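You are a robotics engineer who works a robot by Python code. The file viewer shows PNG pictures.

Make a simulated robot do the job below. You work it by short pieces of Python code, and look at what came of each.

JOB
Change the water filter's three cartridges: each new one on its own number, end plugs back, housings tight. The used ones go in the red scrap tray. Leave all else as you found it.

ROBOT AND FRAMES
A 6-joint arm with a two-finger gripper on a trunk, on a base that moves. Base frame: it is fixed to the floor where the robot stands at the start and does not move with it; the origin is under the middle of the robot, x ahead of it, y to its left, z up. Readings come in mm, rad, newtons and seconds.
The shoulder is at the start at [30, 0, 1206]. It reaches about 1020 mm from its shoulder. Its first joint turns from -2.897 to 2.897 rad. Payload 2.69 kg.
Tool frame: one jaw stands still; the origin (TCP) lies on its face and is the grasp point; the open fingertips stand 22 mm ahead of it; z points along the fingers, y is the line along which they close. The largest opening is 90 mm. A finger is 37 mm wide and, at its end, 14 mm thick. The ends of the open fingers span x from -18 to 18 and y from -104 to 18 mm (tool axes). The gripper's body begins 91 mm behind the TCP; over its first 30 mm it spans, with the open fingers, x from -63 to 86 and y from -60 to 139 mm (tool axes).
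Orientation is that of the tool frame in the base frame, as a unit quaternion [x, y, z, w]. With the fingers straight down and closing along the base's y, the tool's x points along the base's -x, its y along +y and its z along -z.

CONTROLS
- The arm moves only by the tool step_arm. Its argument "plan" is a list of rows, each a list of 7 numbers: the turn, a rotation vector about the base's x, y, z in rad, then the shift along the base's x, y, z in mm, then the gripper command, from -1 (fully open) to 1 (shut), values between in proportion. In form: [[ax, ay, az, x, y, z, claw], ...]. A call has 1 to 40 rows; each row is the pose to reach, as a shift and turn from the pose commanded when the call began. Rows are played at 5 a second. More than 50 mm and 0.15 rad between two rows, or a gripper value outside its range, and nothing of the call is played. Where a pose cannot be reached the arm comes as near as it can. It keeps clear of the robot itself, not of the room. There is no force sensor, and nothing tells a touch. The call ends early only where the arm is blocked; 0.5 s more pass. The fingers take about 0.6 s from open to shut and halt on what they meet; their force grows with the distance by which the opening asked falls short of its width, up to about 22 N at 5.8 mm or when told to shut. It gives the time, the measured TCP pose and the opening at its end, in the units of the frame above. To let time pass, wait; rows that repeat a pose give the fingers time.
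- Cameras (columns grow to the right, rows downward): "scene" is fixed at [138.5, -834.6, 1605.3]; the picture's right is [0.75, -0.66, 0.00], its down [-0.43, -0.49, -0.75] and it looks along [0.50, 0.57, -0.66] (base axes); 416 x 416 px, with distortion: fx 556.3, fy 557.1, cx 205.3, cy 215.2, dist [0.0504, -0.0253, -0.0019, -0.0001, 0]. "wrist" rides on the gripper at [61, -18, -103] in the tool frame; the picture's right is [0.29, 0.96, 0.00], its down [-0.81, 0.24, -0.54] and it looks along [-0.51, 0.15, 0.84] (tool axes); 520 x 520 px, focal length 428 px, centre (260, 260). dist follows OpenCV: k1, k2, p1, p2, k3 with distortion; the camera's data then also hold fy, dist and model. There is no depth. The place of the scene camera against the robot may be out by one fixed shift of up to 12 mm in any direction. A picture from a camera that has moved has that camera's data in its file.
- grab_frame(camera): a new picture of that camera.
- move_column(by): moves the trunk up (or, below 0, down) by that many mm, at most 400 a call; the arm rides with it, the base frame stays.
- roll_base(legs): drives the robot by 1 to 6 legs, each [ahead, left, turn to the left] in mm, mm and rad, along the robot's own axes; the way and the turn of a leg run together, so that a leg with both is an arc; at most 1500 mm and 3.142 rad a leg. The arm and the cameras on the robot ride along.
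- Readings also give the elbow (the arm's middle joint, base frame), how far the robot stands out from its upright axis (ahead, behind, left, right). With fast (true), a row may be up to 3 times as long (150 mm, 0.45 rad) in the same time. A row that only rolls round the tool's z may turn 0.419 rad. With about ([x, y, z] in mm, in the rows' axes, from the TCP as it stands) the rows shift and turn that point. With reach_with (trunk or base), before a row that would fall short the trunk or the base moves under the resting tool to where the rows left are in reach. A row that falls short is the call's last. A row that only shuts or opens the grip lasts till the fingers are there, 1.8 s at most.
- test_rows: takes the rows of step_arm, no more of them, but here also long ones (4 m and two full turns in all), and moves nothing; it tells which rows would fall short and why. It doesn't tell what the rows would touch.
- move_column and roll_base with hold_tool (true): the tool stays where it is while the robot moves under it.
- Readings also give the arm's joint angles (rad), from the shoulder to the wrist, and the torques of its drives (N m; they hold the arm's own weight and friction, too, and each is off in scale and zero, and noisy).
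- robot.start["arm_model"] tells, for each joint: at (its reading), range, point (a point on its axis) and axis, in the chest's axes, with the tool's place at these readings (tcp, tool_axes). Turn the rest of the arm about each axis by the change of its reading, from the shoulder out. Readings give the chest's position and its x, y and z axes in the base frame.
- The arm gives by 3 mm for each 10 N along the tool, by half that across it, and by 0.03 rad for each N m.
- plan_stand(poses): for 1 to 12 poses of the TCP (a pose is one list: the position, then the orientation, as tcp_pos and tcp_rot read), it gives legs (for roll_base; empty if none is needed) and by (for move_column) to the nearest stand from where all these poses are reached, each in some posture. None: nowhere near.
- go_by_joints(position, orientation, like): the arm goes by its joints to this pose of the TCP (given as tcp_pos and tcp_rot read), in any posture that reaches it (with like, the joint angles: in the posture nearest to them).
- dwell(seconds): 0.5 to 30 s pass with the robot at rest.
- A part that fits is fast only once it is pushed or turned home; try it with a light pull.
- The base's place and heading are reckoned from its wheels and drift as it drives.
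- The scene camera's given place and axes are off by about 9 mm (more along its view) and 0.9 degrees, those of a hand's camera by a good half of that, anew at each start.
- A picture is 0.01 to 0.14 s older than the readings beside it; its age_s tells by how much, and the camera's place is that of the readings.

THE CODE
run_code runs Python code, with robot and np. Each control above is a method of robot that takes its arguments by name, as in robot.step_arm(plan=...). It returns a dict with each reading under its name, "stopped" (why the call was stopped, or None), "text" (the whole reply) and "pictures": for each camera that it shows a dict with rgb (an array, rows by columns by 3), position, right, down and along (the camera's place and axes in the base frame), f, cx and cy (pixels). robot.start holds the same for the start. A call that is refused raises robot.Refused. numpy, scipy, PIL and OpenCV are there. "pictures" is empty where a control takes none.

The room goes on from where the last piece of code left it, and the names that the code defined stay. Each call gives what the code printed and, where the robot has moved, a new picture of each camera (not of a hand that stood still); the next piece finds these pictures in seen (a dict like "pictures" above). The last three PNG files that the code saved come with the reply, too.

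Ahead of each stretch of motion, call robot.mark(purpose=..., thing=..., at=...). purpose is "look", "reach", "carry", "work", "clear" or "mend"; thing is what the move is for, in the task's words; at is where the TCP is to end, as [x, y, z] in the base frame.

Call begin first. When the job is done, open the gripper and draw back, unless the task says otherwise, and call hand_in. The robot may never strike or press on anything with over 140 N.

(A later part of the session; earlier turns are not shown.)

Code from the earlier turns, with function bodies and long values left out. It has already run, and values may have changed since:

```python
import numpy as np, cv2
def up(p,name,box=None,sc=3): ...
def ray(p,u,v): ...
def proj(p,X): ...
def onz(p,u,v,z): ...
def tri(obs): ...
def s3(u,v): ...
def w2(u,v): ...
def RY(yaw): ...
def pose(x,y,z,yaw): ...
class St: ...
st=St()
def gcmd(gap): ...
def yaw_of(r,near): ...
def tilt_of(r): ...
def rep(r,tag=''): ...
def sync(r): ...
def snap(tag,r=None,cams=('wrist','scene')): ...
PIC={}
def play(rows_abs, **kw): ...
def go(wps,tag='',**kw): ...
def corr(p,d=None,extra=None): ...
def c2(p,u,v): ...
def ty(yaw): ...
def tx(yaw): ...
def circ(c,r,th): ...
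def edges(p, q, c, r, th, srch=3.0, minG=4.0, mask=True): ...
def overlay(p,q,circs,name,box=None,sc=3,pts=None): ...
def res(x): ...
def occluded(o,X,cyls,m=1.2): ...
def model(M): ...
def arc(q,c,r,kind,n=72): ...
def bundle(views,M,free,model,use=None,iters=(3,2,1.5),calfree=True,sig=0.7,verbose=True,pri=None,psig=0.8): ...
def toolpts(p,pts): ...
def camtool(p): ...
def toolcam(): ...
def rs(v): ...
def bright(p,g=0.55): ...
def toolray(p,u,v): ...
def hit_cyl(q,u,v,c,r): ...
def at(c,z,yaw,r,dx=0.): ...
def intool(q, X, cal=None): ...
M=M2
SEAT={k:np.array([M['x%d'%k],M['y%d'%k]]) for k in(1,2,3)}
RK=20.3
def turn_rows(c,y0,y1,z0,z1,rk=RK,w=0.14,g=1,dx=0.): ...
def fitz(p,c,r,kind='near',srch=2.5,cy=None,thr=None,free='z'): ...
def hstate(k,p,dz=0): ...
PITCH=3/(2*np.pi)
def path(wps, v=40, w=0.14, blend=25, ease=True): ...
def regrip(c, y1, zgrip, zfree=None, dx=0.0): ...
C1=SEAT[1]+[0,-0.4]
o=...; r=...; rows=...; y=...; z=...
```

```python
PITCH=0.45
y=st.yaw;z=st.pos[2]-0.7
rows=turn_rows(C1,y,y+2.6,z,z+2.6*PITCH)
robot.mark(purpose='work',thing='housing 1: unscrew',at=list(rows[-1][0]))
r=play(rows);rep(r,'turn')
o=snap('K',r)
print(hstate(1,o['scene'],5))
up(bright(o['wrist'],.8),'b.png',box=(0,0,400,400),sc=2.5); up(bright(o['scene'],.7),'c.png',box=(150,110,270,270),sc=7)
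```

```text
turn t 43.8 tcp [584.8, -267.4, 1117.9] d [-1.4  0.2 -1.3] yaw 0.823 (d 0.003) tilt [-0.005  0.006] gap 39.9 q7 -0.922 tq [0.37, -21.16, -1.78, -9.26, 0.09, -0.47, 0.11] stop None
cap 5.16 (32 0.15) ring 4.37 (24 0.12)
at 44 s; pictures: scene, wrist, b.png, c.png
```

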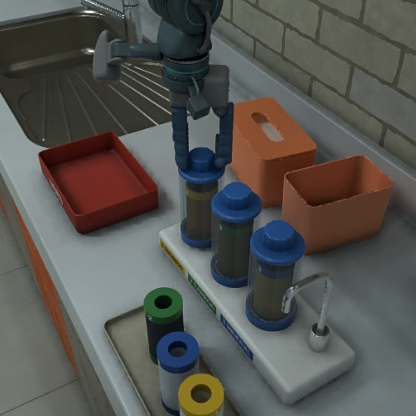

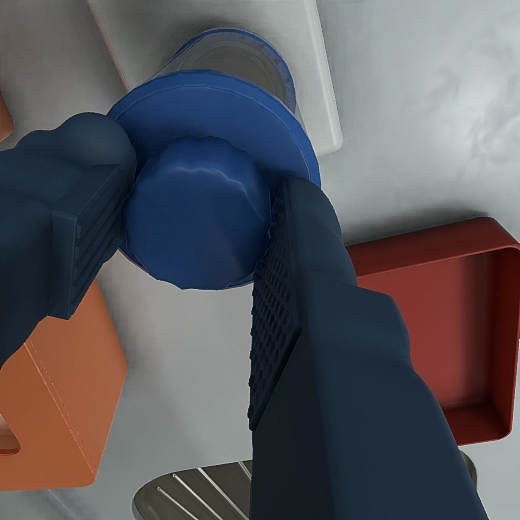

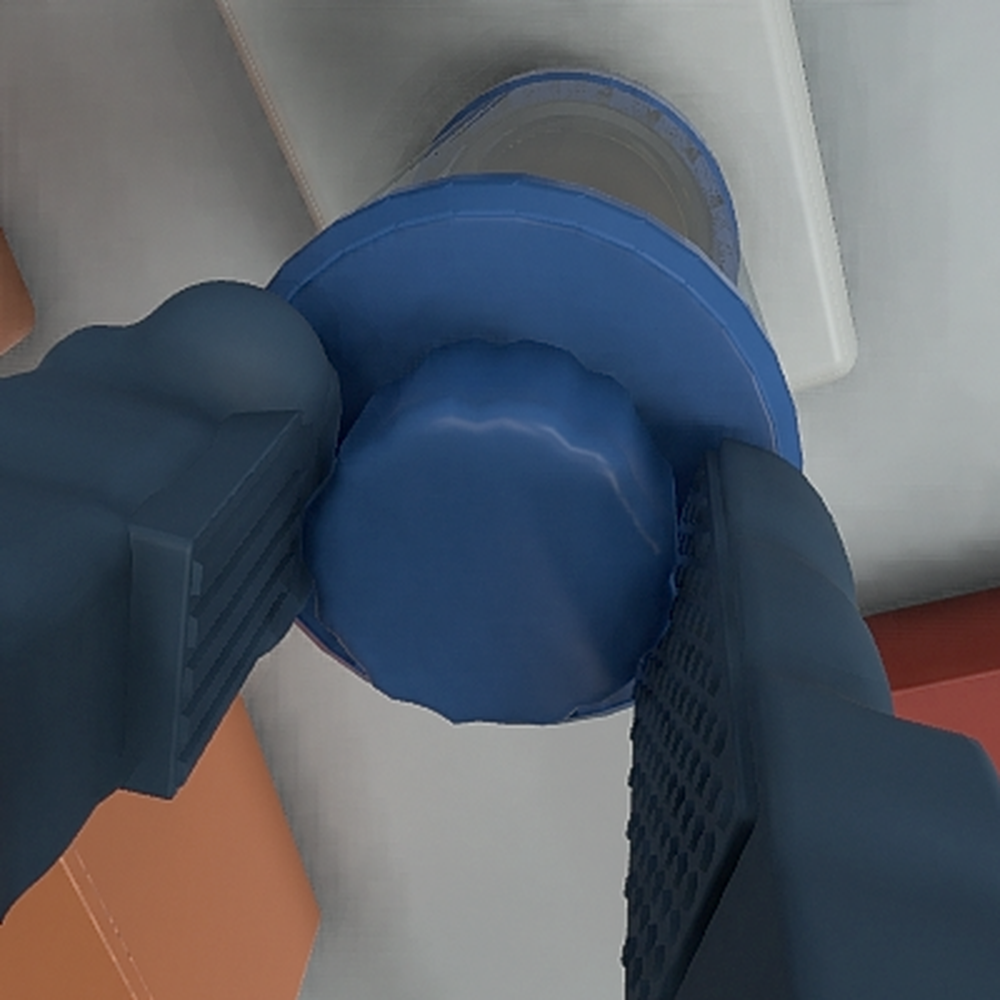

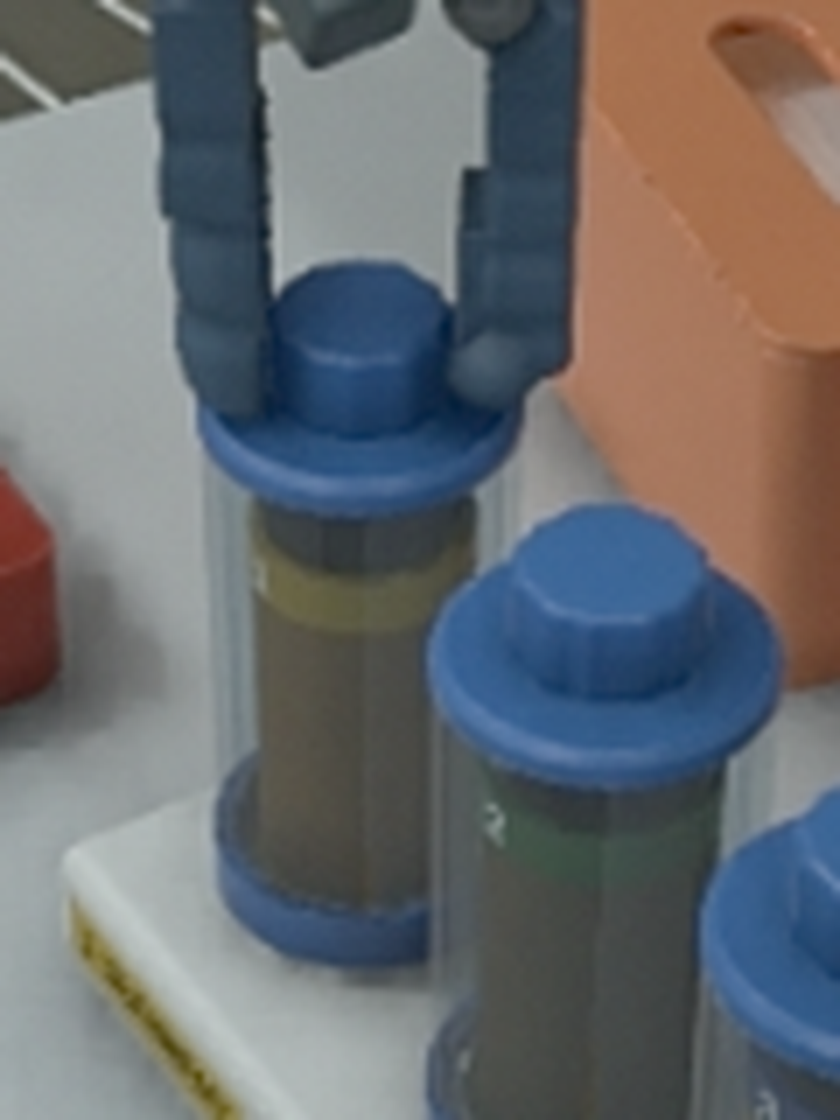

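```python
robot.mark(purpose='carry',thing='housing 1: lift it off',at=list(st.pos+[0,0,4]))
r=play([(st.pos+[0,0,2],st.yaw,1),(st.pos+[0,0,4],st.yaw,1)]);rep(r,'lift')
o=snap('L',r)
print(hstate(1,o['scene'],8))
up(bright(o['scene'],.7),'c.png',box=(150,110,270,270),sc=7)
```

```text
lift t 44.3 tcp [584.8, -267.4, 1118.0] d [-1.4  0.2 -5.2] yaw 0.821 (d 0.001) tilt [-0.006  0.013] gap 40.4 q7 -0.922 tq [0.55, -25.64, -1.42, -10.58, 0.38, -0.33, 0.11] stop None
cap 9.96 (25 0.05) ring 4.45 (25 0.09)
at 44 s; pictures: scene, wrist, c.png
```

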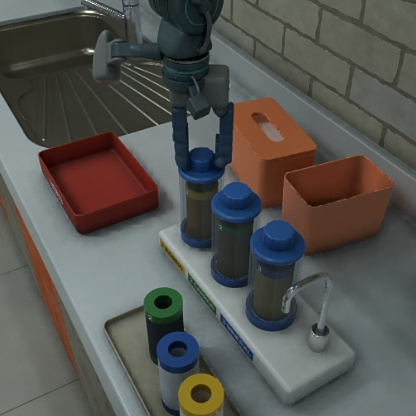

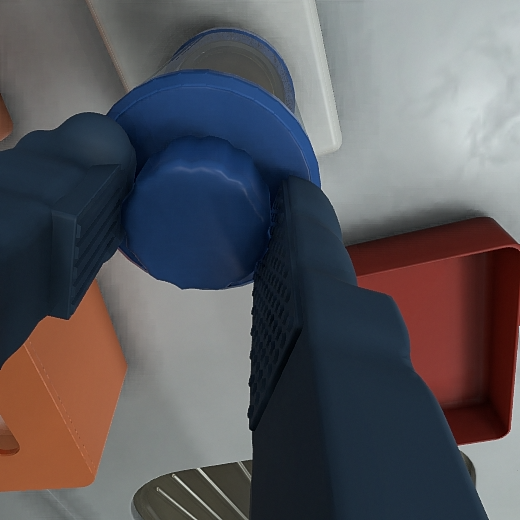

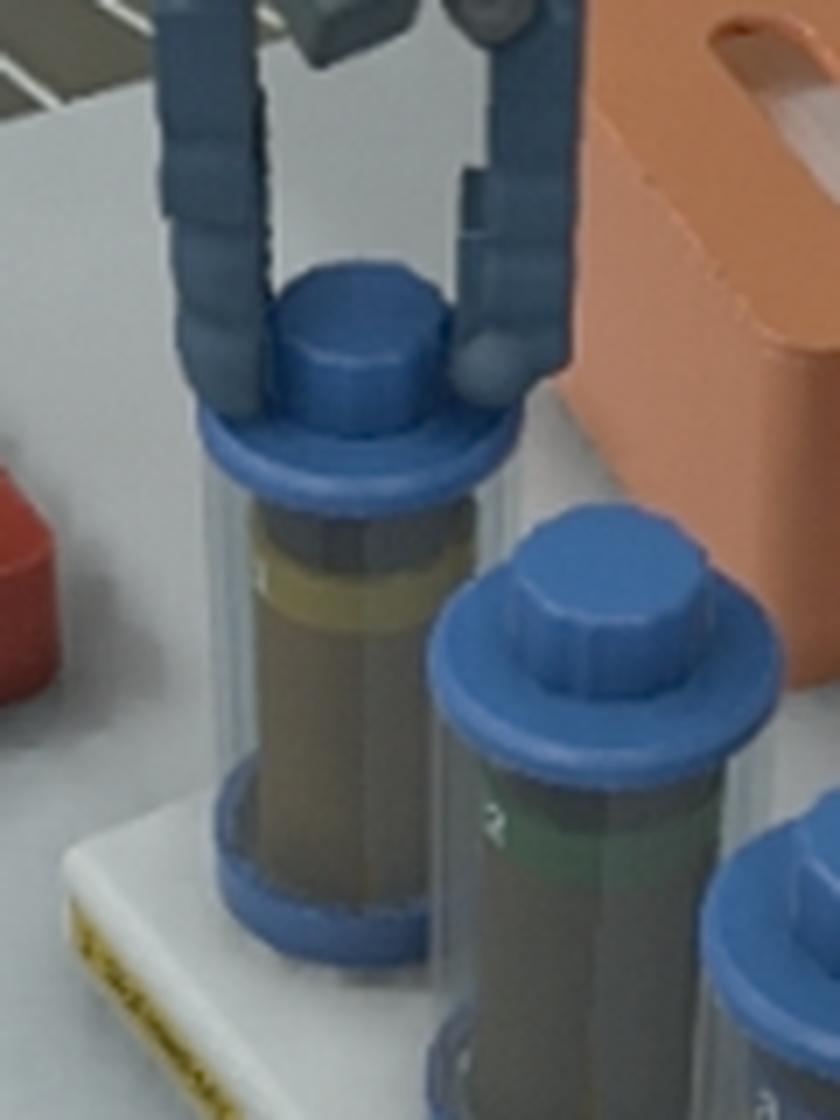

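```python
y=st.yaw;z=st.pos[2]-3.5
rows=turn_rows(C1,y,2.78,z,z+(2.78-y)*PITCH)
robot.mark(purpose='work',thing='housing 1: unscrew',at=list(rows[-1][0]))
r=play(rows);rep(r,'turn')
o=snap('M',r)
print(hstate(1,o['scene'],5.5))
up(bright(o['wrist'],.8),'b.png',box=(0,0,400,400),sc=2.5); up(bright(o['scene'],.7),'c.png',box=(150,110,270,270),sc=7)
```

```text
turn t 47.8 tcp [591.9, -300.6, 1118.6] d [-2.  -0.1 -2. ] yaw 2.786 (d 0.006) tilt [-0.014 -0.008] gap 39.9 q7 -2.913 tq [0.53, -22.76, -1.61, -10.68, 0.61, -0.72, 0.19] stop None
cap 5.98 (31 0.07) ring 5.34 (30 0.11)
at 48 s; pictures: scene, wrist, b.png, c.png
```

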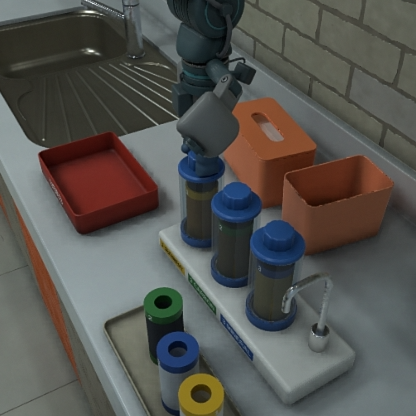

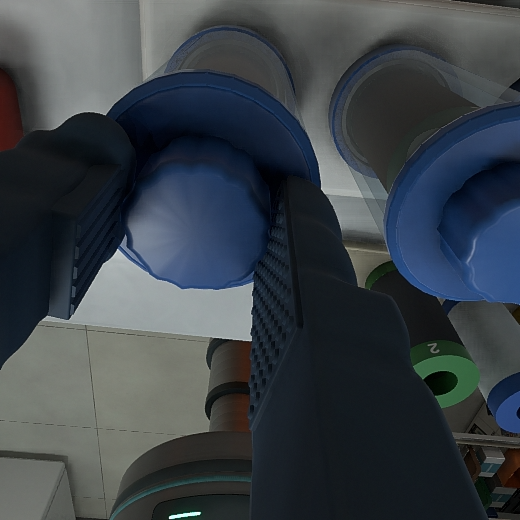

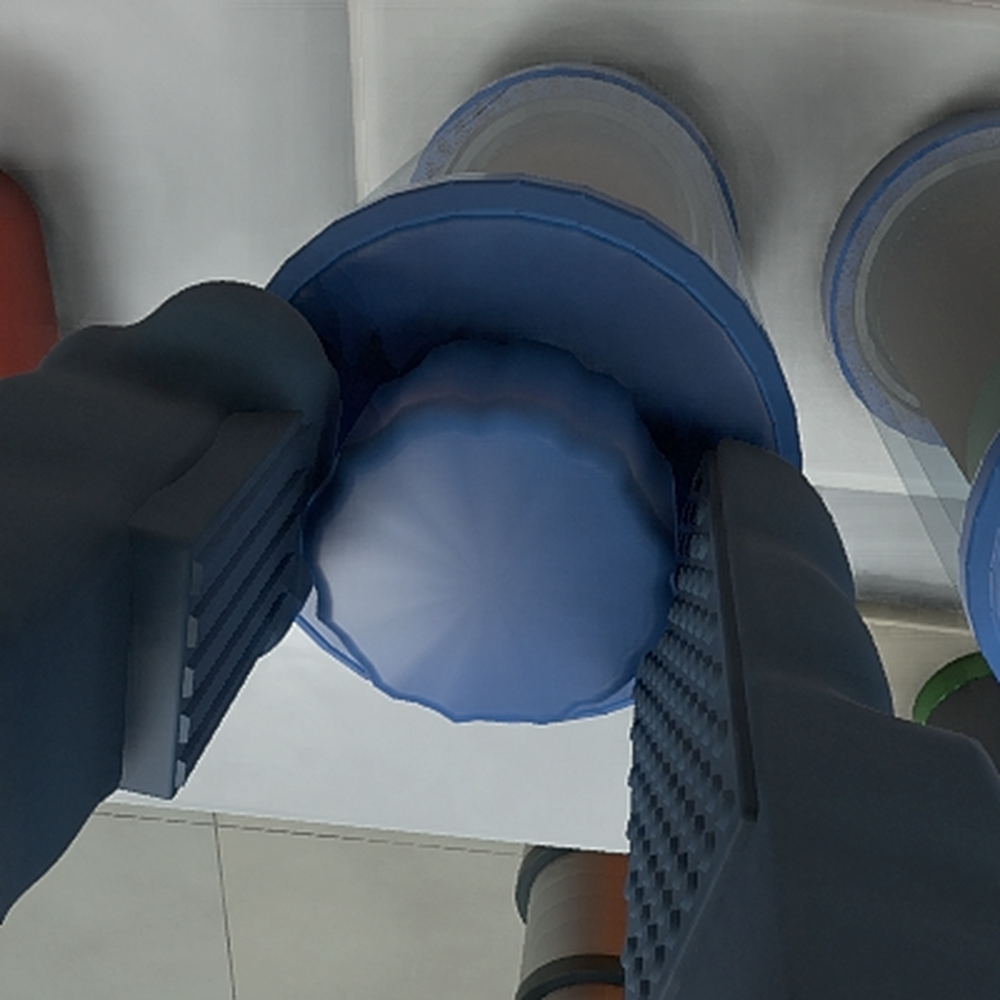

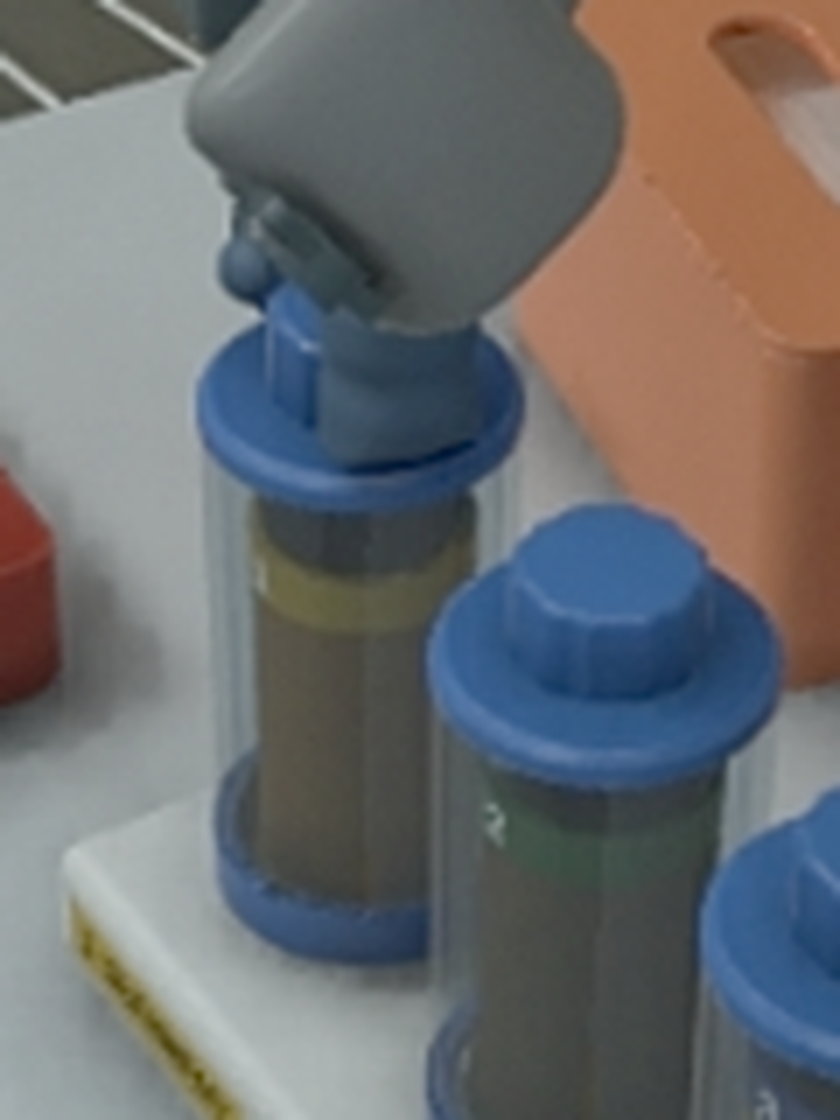

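```python
C1=SEAT[1]+[0.3,-0.7]
robot.mark(purpose='work',thing='housing 1: take a new grip to unscrew further',at=list(at(C1,1118,-2.98,RK)))
r=regrip(C1,-2.98,1118.0)
o=snap('N',r)
print(hstate(1,o['scene'],5.5))
if 38<r['finger_gap']<43:
    y=st.yaw;z=1120.0
    rows=turn_rows(C1,y,y+1.3,z-.5,z+1.3*PITCH+.3)
    robot.mark(purpose='work',thing='housing 1: unscrew',at=list(rows[-1][0]))
    r=play(rows);rep(r,'turn')
    o=snap('O',r)
    print(hstate(1,o['scene'],7))
    up(bright(o['wrist'],.8),'b.png',box=(0,0,400,400),sc=2.5); up(bright(o['scene'],.7),'c.png',box=(150,110,270,270),sc=7)
```

```text
regrip t 55.1 tcp [605.0, -301.7, 1118.1] d [0.4 0.1 0.1] yaw -2.983 (d -0.003) tilt [-0.002 -0.   ] gap 40.6 q7 2.843 tq [0.63, -18.56, -1.51, -7.74, 0.33, -0.21, 0.18] stop None
cap 6.14 (31 0.10) ring 5.32 (30 0.12)
turn t 57.6 tcp [621.1, -282.7, 1120.1] d [-0.4  1.3 -0.8] yaw -1.681 (d -0.001) tilt [ 0.003 -0.006] gap 40.6 q7 1.581 tq [2.03, -21.27, -1.56, -7.79, -0.32, -0.24, -0.02] stop None
cap 6.51 (32 0.08) ring 5.66 (27 0.17)
at 58 s; pictures: scene, wrist, b.png, c.png
```

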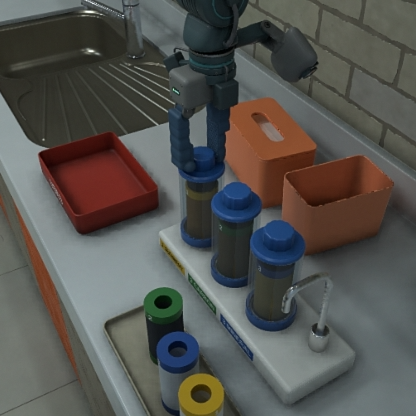

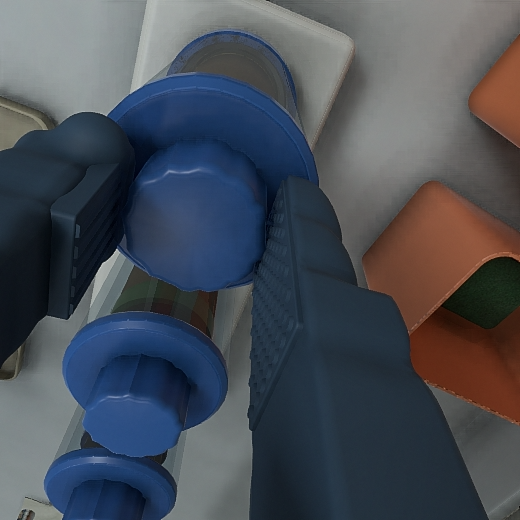

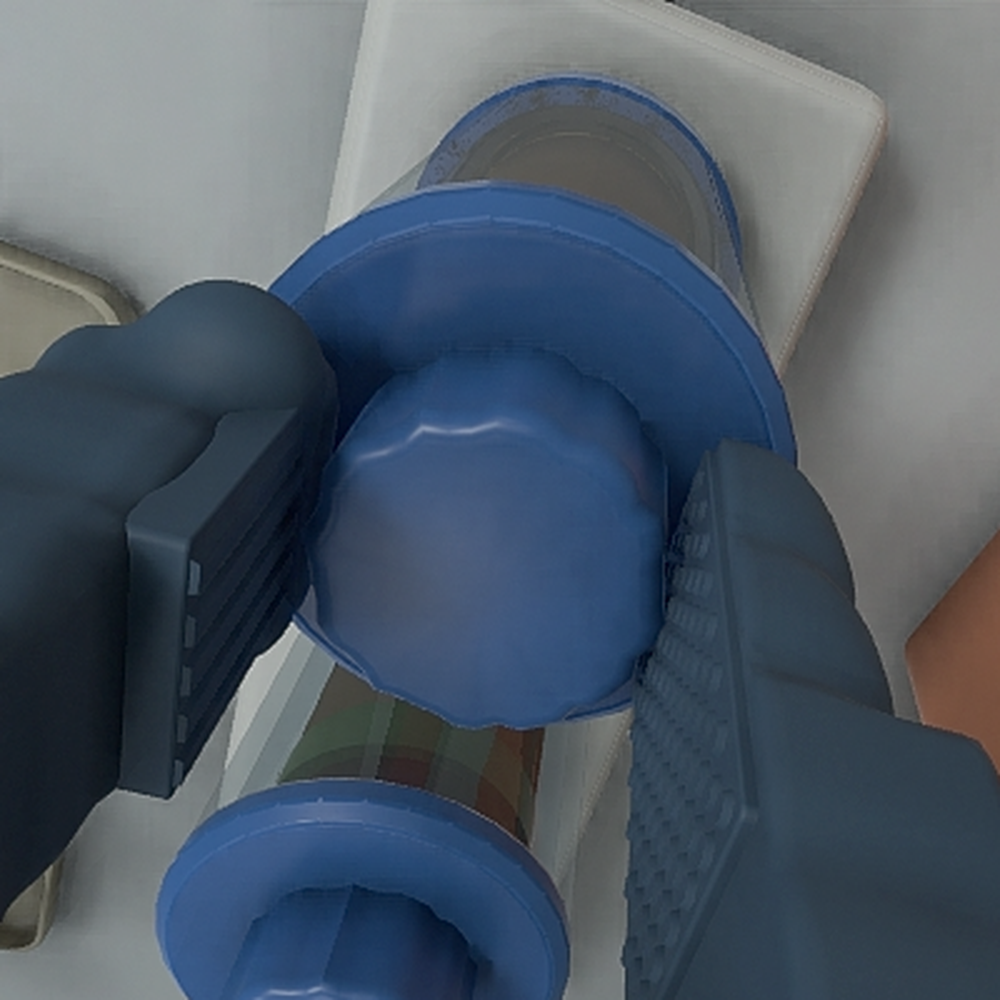

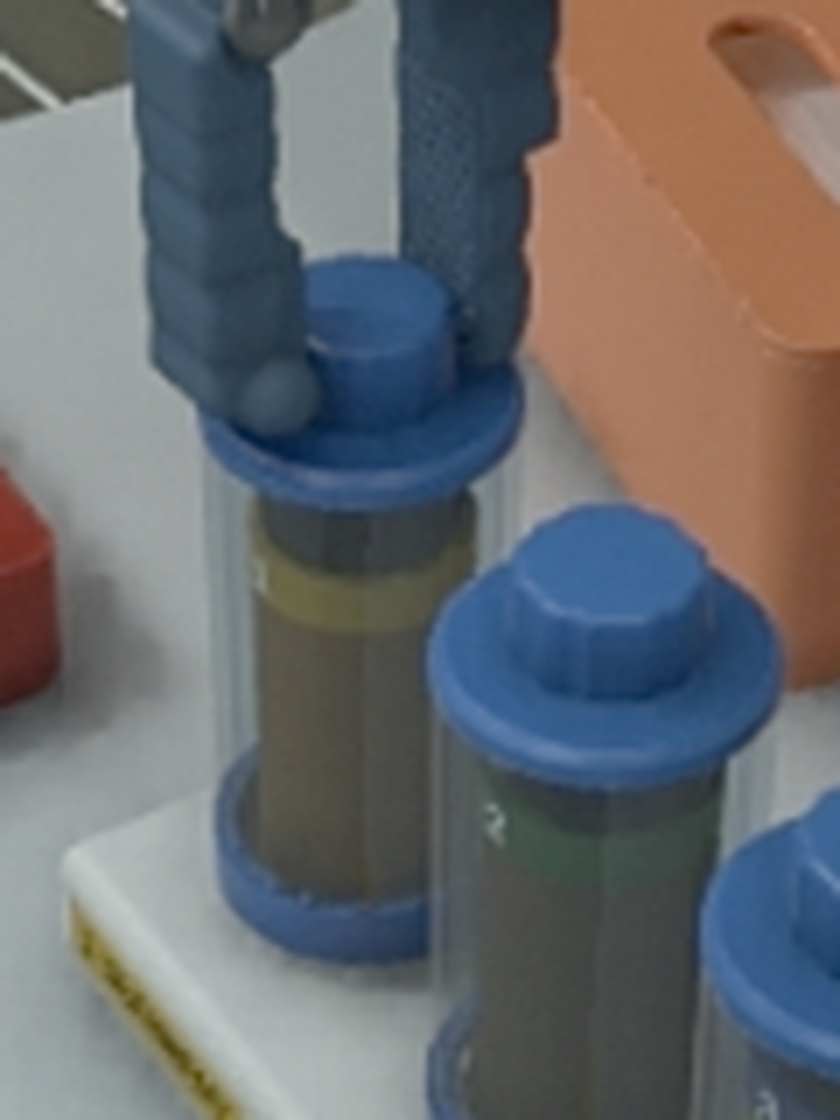

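```python
def inhand_cap(p,c0=(-0.5,-21,None)):
    # cap's upper rim circle in the tool frame, from the wrist picture
    pass
a=PIC['N']['wrist']['rgb'][60:310,90:330];b=PIC['O']['wrist']['rgb'][60:310,90:330]
r=play([(st.pos+[0,0,1.5],st.yaw,1),(st.pos+[0,0,3],st.yaw,1)]);rep(r,'lift')
o=snap('P',r)
print(hstate(1,o['scene'],7))
c=o['wrist']['rgb'][60:310,90:330]
up(bright(dict(rgb=np.hstack([a,b,c])),.8),'b.png',sc=2.2)
up(bright(o['scene'],.7),'c.png',box=(150,110,270,270),sc=7)
```

```text
lift t 58.2 tcp [621.1, -282.7, 1120.1] d [-0.4  1.3 -3.8] yaw -1.681 (d -0.001) tilt [ 0.003 -0.006] gap 40.6 q7 1.581 tq [2.19, -24.95, -1.35, -10.16, -0.15, -0.25, 0.03] stop None
cap 6.51 (32 0.06) ring 5.47 (28 0.19)
at 58 s; pictures: scene, wrist, b.png, c.png
```

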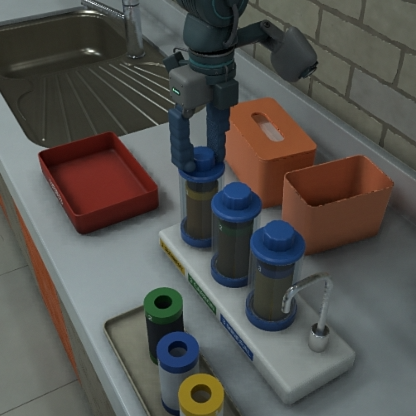

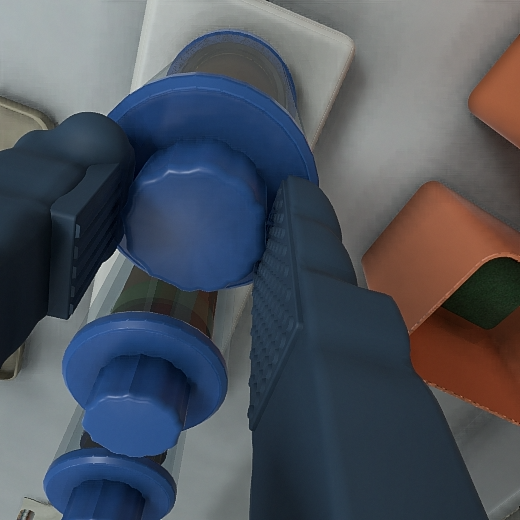

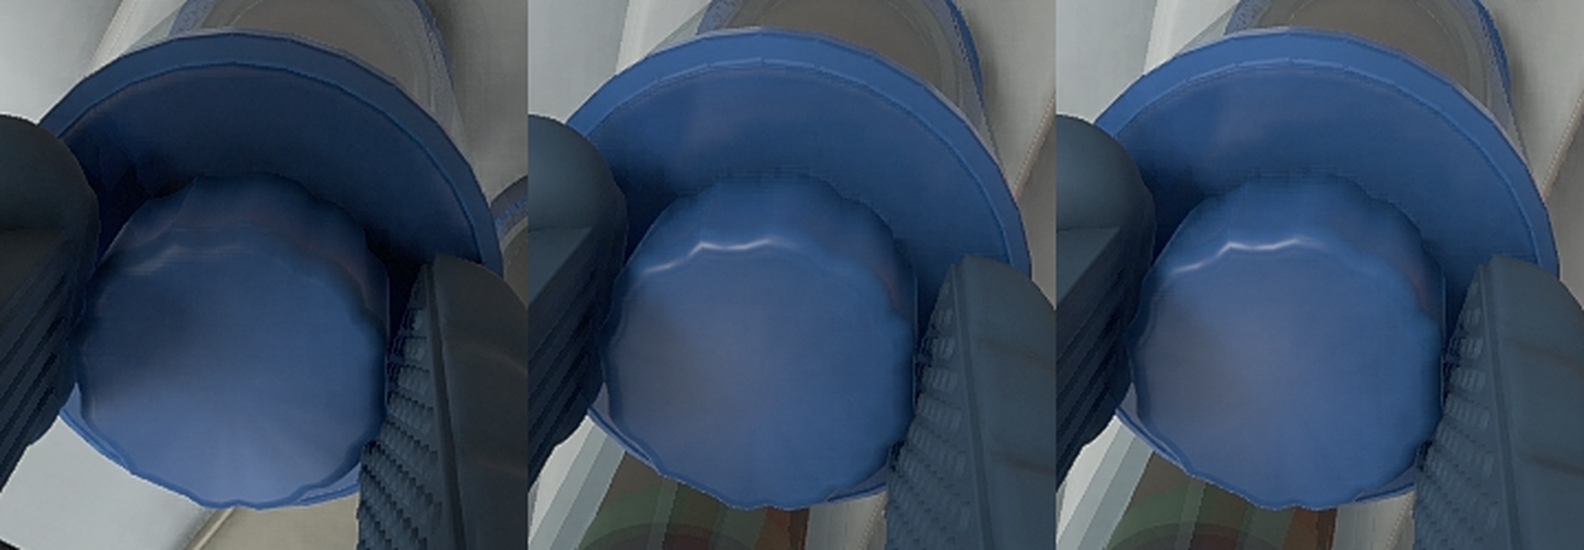

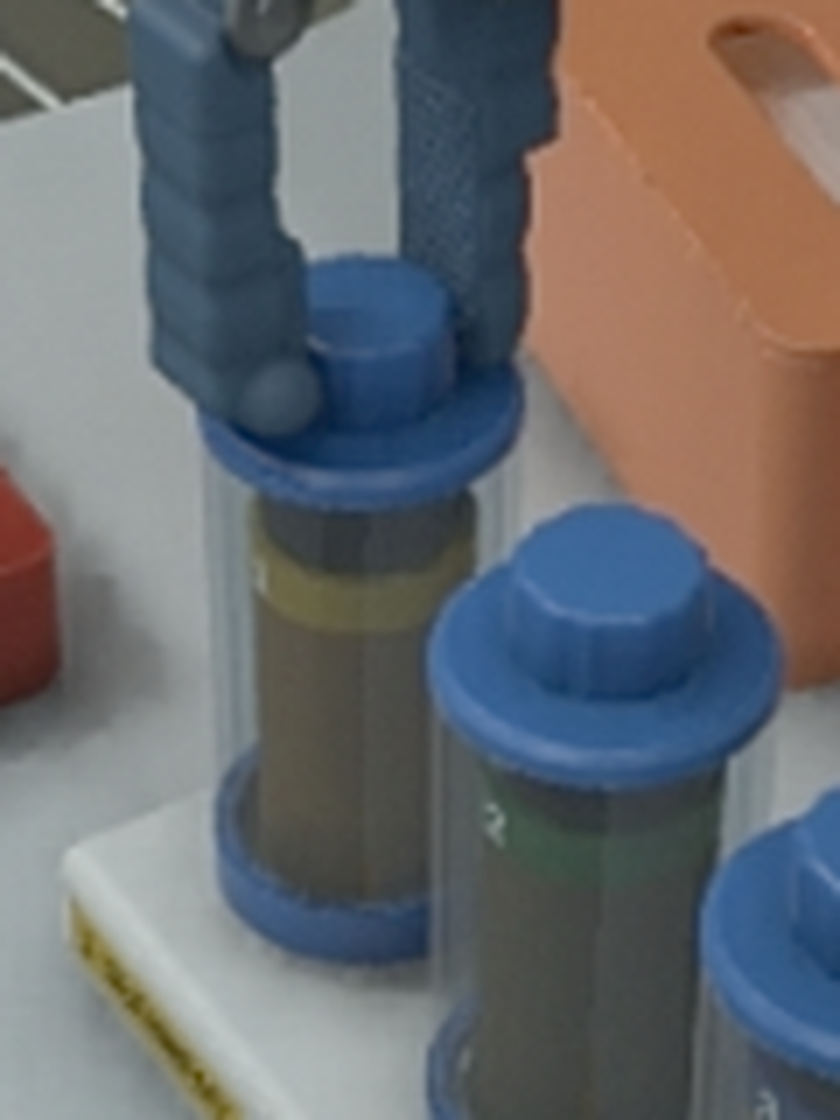

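```python
z=st.pos[2]-1.0
for tag in ('Q','R','S'):
    y=st.yaw;y1=min(y+1.55,2.78)
    z1=z+(y1-y)*PITCH
    rows=turn_rows(C1,y,y1,z,z1);z=z1
    robot.mark(purpose='work',thing='housing 1: unscrew',at=list(rows[-1][0]))
    r=play(rows);rep(r,'turn')
    o=snap(tag,r)
    tot=11.59+y1+2.98
    a=fitz(o['scene'],[*SEAT[1],M['zcl']+0.5+tot*0.46+1],M['rcap'],thr=(-0.9,0.5),srch=1.5)
    print('total',tot,'turns',tot/2/np.pi,'expected',0.5+tot*0.468,'cap',a[0][2]-M['zcl'],hstate(1,o['scene'],0.5+tot*.46+1))
    if a[0][2]-M['zcl']>0.5+tot*0.468+1.0 or r['joint torques'][3]>-8.7: break
up(bright(o['wrist'],.8),'b.png',box=(0,0,400,400),sc=2.5); up(bright(o['scene'],.7),'c.png',box=(150,110,270,270),sc=7)
```

```text
turn t 61.3 tcp [601.8, -261.1, 1121.0] d [-2.2  0.5 -2.6] yaw -0.132 (d -0.002) tilt [-0.004  0.004] gap 40.6 q7 0.052 tq [0.68, -22.51, -1.66, -10.74, 0.04, -0.88, -0.03] stop None
total 14.440000000000001 turns 2.298197378246969 expected 7.257920000000001 cap 7.617421543334103 cap 7.63 (30 0.11) ring 0.56 (8 0.15)
turn t 64.1 tcp [579.7, -279.0, 1120.6] d [-1.6 -0.3 -3.7] yaw 1.418 (d -0.002) tilt [-0.008  0.004] gap 40.6 q7 -1.532 tq [0.5, -22.16, -1.81, -10.04, 0.24, -0.78, 0.1] stop None
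total 15.99 turns 2.5448875400394066 expected 7.983320000000001 cap 8.153360997684786 cap 8.15 (32 0.06) ring 5.93 (30 0.38)
turn t 66.9 tcp [593.9, -300.5, 1122.6] d [-0.3  0.3 -2.3] yaw 2.780 (d -0.000) tilt [-0.005 -0.005] gap 40.6 q7 -2.913 tq [0.76, -22.59, -1.15, -9.41, 0.15, -0.06, 0.07] stop None
total 17.349999999999998 turns 2.761338262644384 expected 8.6198 cap 8.641937073554345 cap 8.64 (32 0.07) ring 5.88 (30 0.42)
at 67 s; pictures: scene, wrist, b.png, c.png
```

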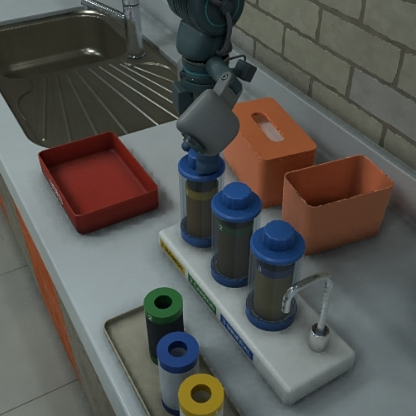

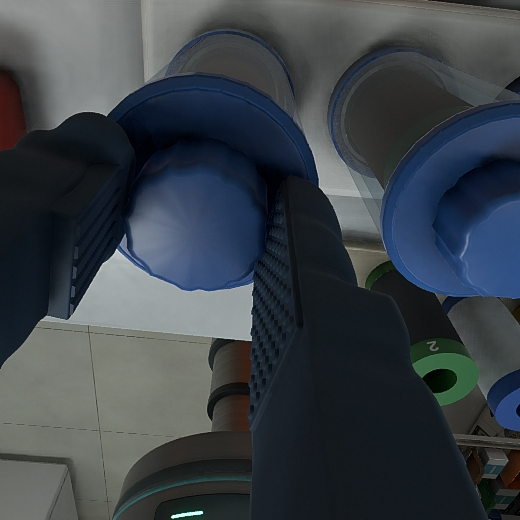

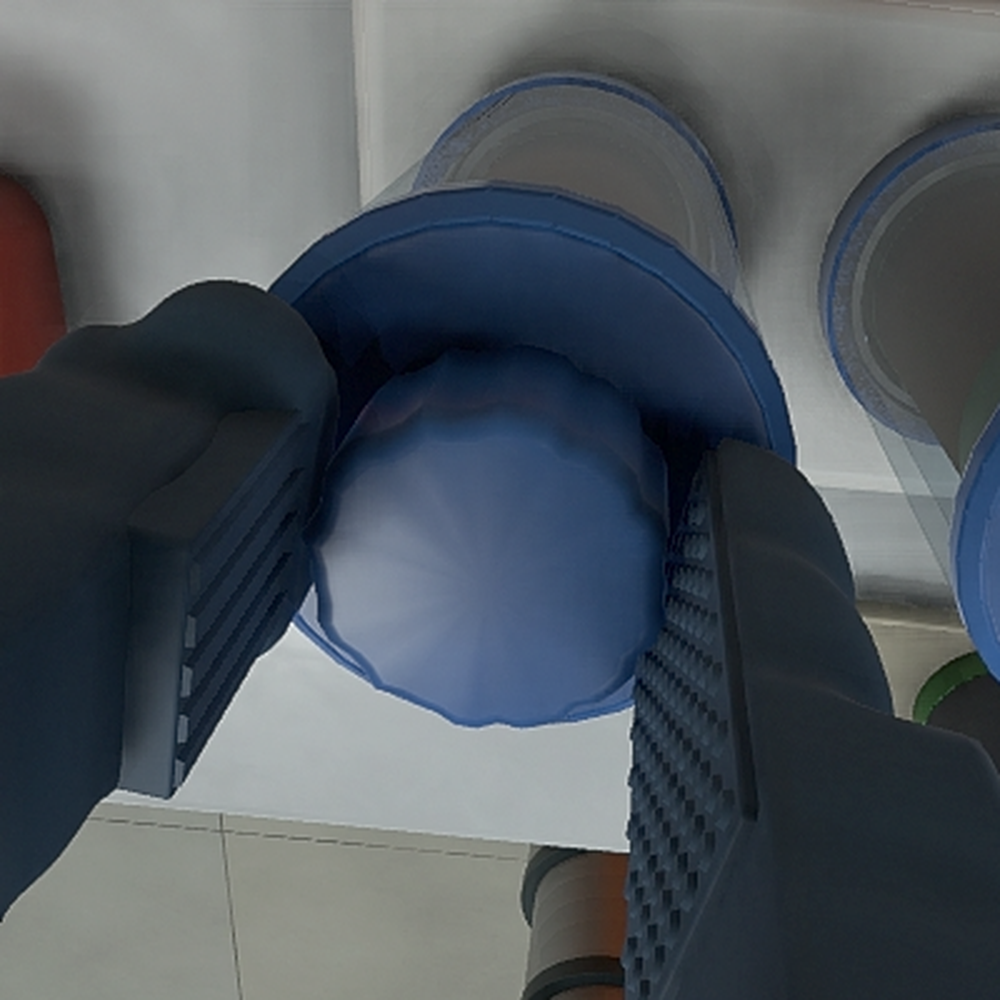

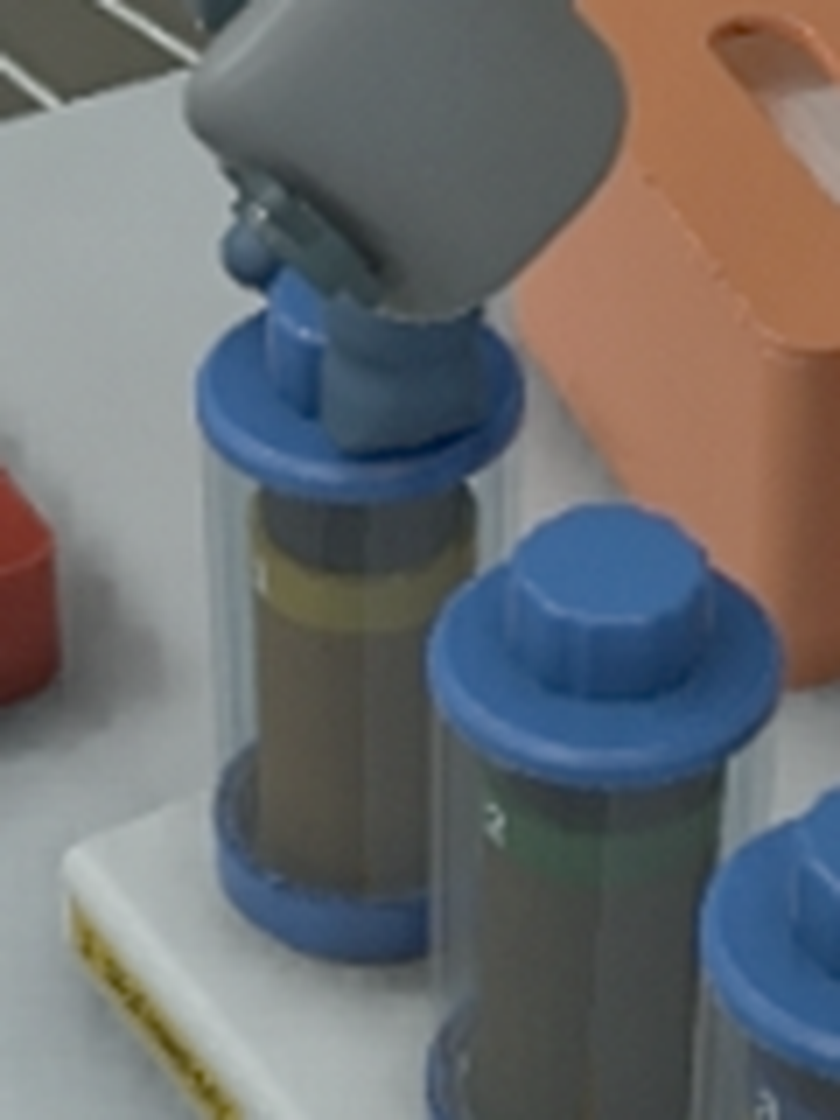

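```python
def avg_scene(n=6):
    ps=[robot.grab_frame(camera='scene')['pictures']['scene'] for i in range(n)]
    p=dict(ps[0]);p['cam']='scene';p['rgb']=np.mean([a['rgb'] for a in ps],0).astype(np.uint8);return p
ims=[PIC[t]['scene']['rgb'][215:258,172:225] for t in ('0','K','P','S')]
up(bright(dict(rgb=np.vstack([np.hstack(ims[:2]),np.hstack(ims[2:])])),.6),'a.png',sc=12)
```

```text
at 67 s; pictures: a.png
```

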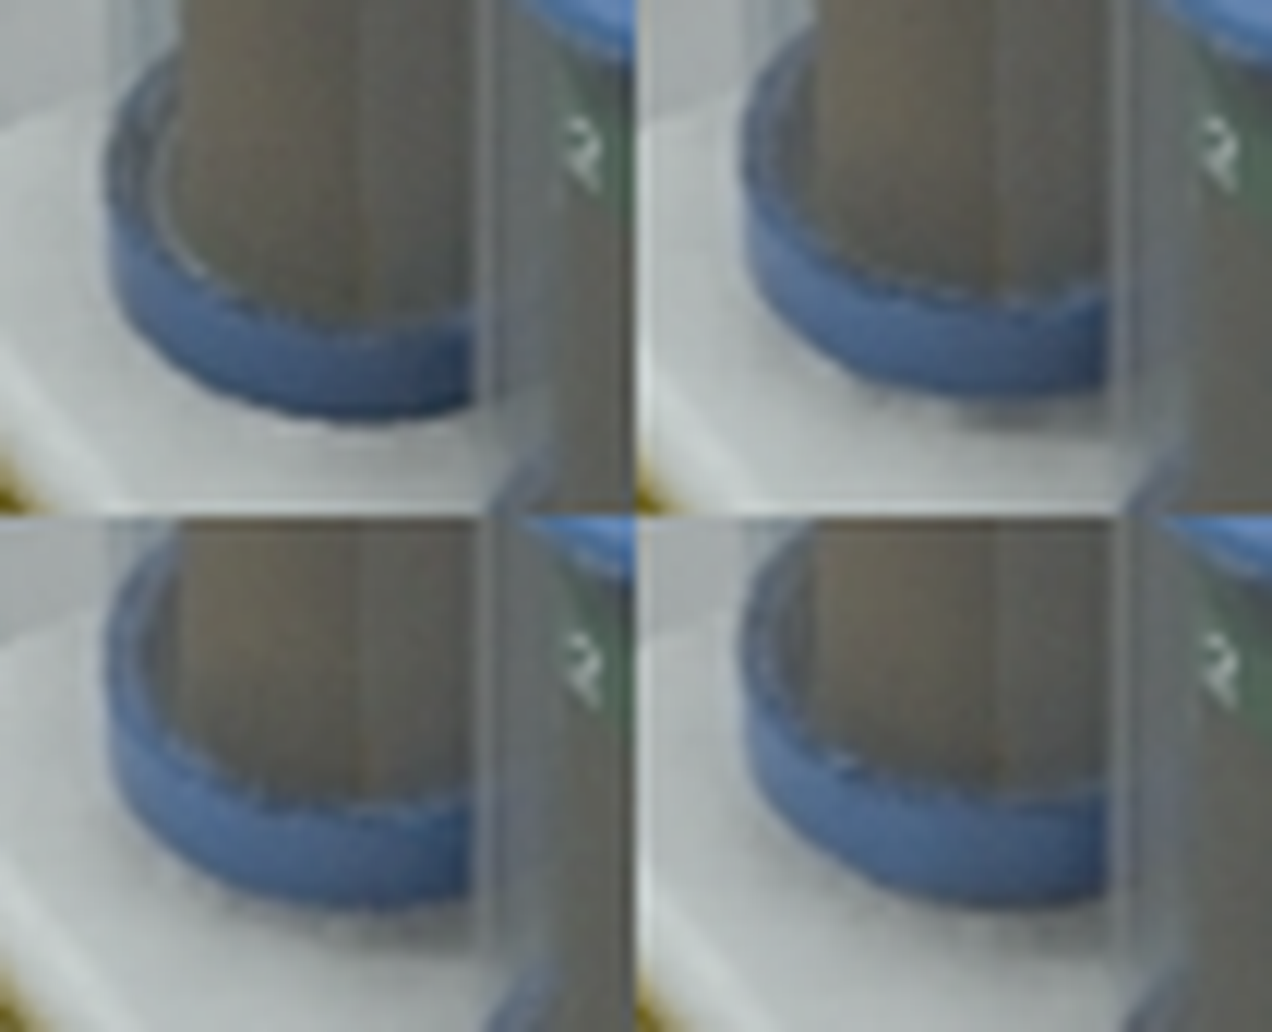

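```python
def caprise(k,p,exp):
    best=None
    for d in (-1.5,0,1.5,3):
        try: a=fitz(p,[*SEAT[k],M['zcl']+exp+d],M['rcap'],thr=(-0.9,0.5),srch=1.5)
        except Exception as e: continue
        if best is None or (a[1]-20*a[2])>(best[1]-20*best[2]): best=a
    return best[0][2]-M['zcl'],best[1],best[2]
robot.mark(purpose='work',thing='housing 1: take a new grip to unscrew further',at=list(at(C1,1121,-2.98,RK)))
r=regrip(C1,-2.98,1120.7)
o=snap('T',r)
print(caprise(1,o['scene'],8.6))
if 38<r['finger_gap']<43:
    y=st.yaw;z=1123.3
    rows=turn_rows(C1,y,y+1.8,z-.5,z+1.8*PITCH)
    robot.mark(purpose='work',thing='housing 1: unscrew',at=list(rows[-1][0]))
    r=play(rows);rep(r,'turn')
    o=snap('U',r)
    print('expected',0.5+(17.35+1.8)*.468,caprise(1,o['scene'],10))
    up(bright(o['wrist'],.8),'b.png',box=(0,0,400,400),sc=2.5); up(bright(o['scene'],.7),'c.png',box=(150,110,270,270),sc=7)
```

```text
regrip t 74.1 tcp [605.4, -300.4, 1121.2] d [0.8 1.4 0.5] yaw -2.983 (d -0.003) tilt [-0.     0.002] gap 40.4 q7 2.838 tq [1.09, -18.99, -1.46, -5.9, -0.09, 0.01, 0.15] stop None
(np.float64(8.868612234640523), 31, np.float64(0.08614200542513938))
turn t 77.7 tcp [621.0, -274.6, 1123.0] d [ 0.9 -0.6 -1.1] yaw -1.182 (d -0.002) tilt [ 0.001 -0.003] gap 40.4 q7 1.093 tq [1.13, -20.91, -1.85, -7.59, 0.13, -0.06, 0.14] stop None
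expected 9.462200000000001 (np.float64(12.39668275631152), 32, np.float64(0.16594002341657293))
at 78 s; pictures: scene, wrist, b.png, c.png
```

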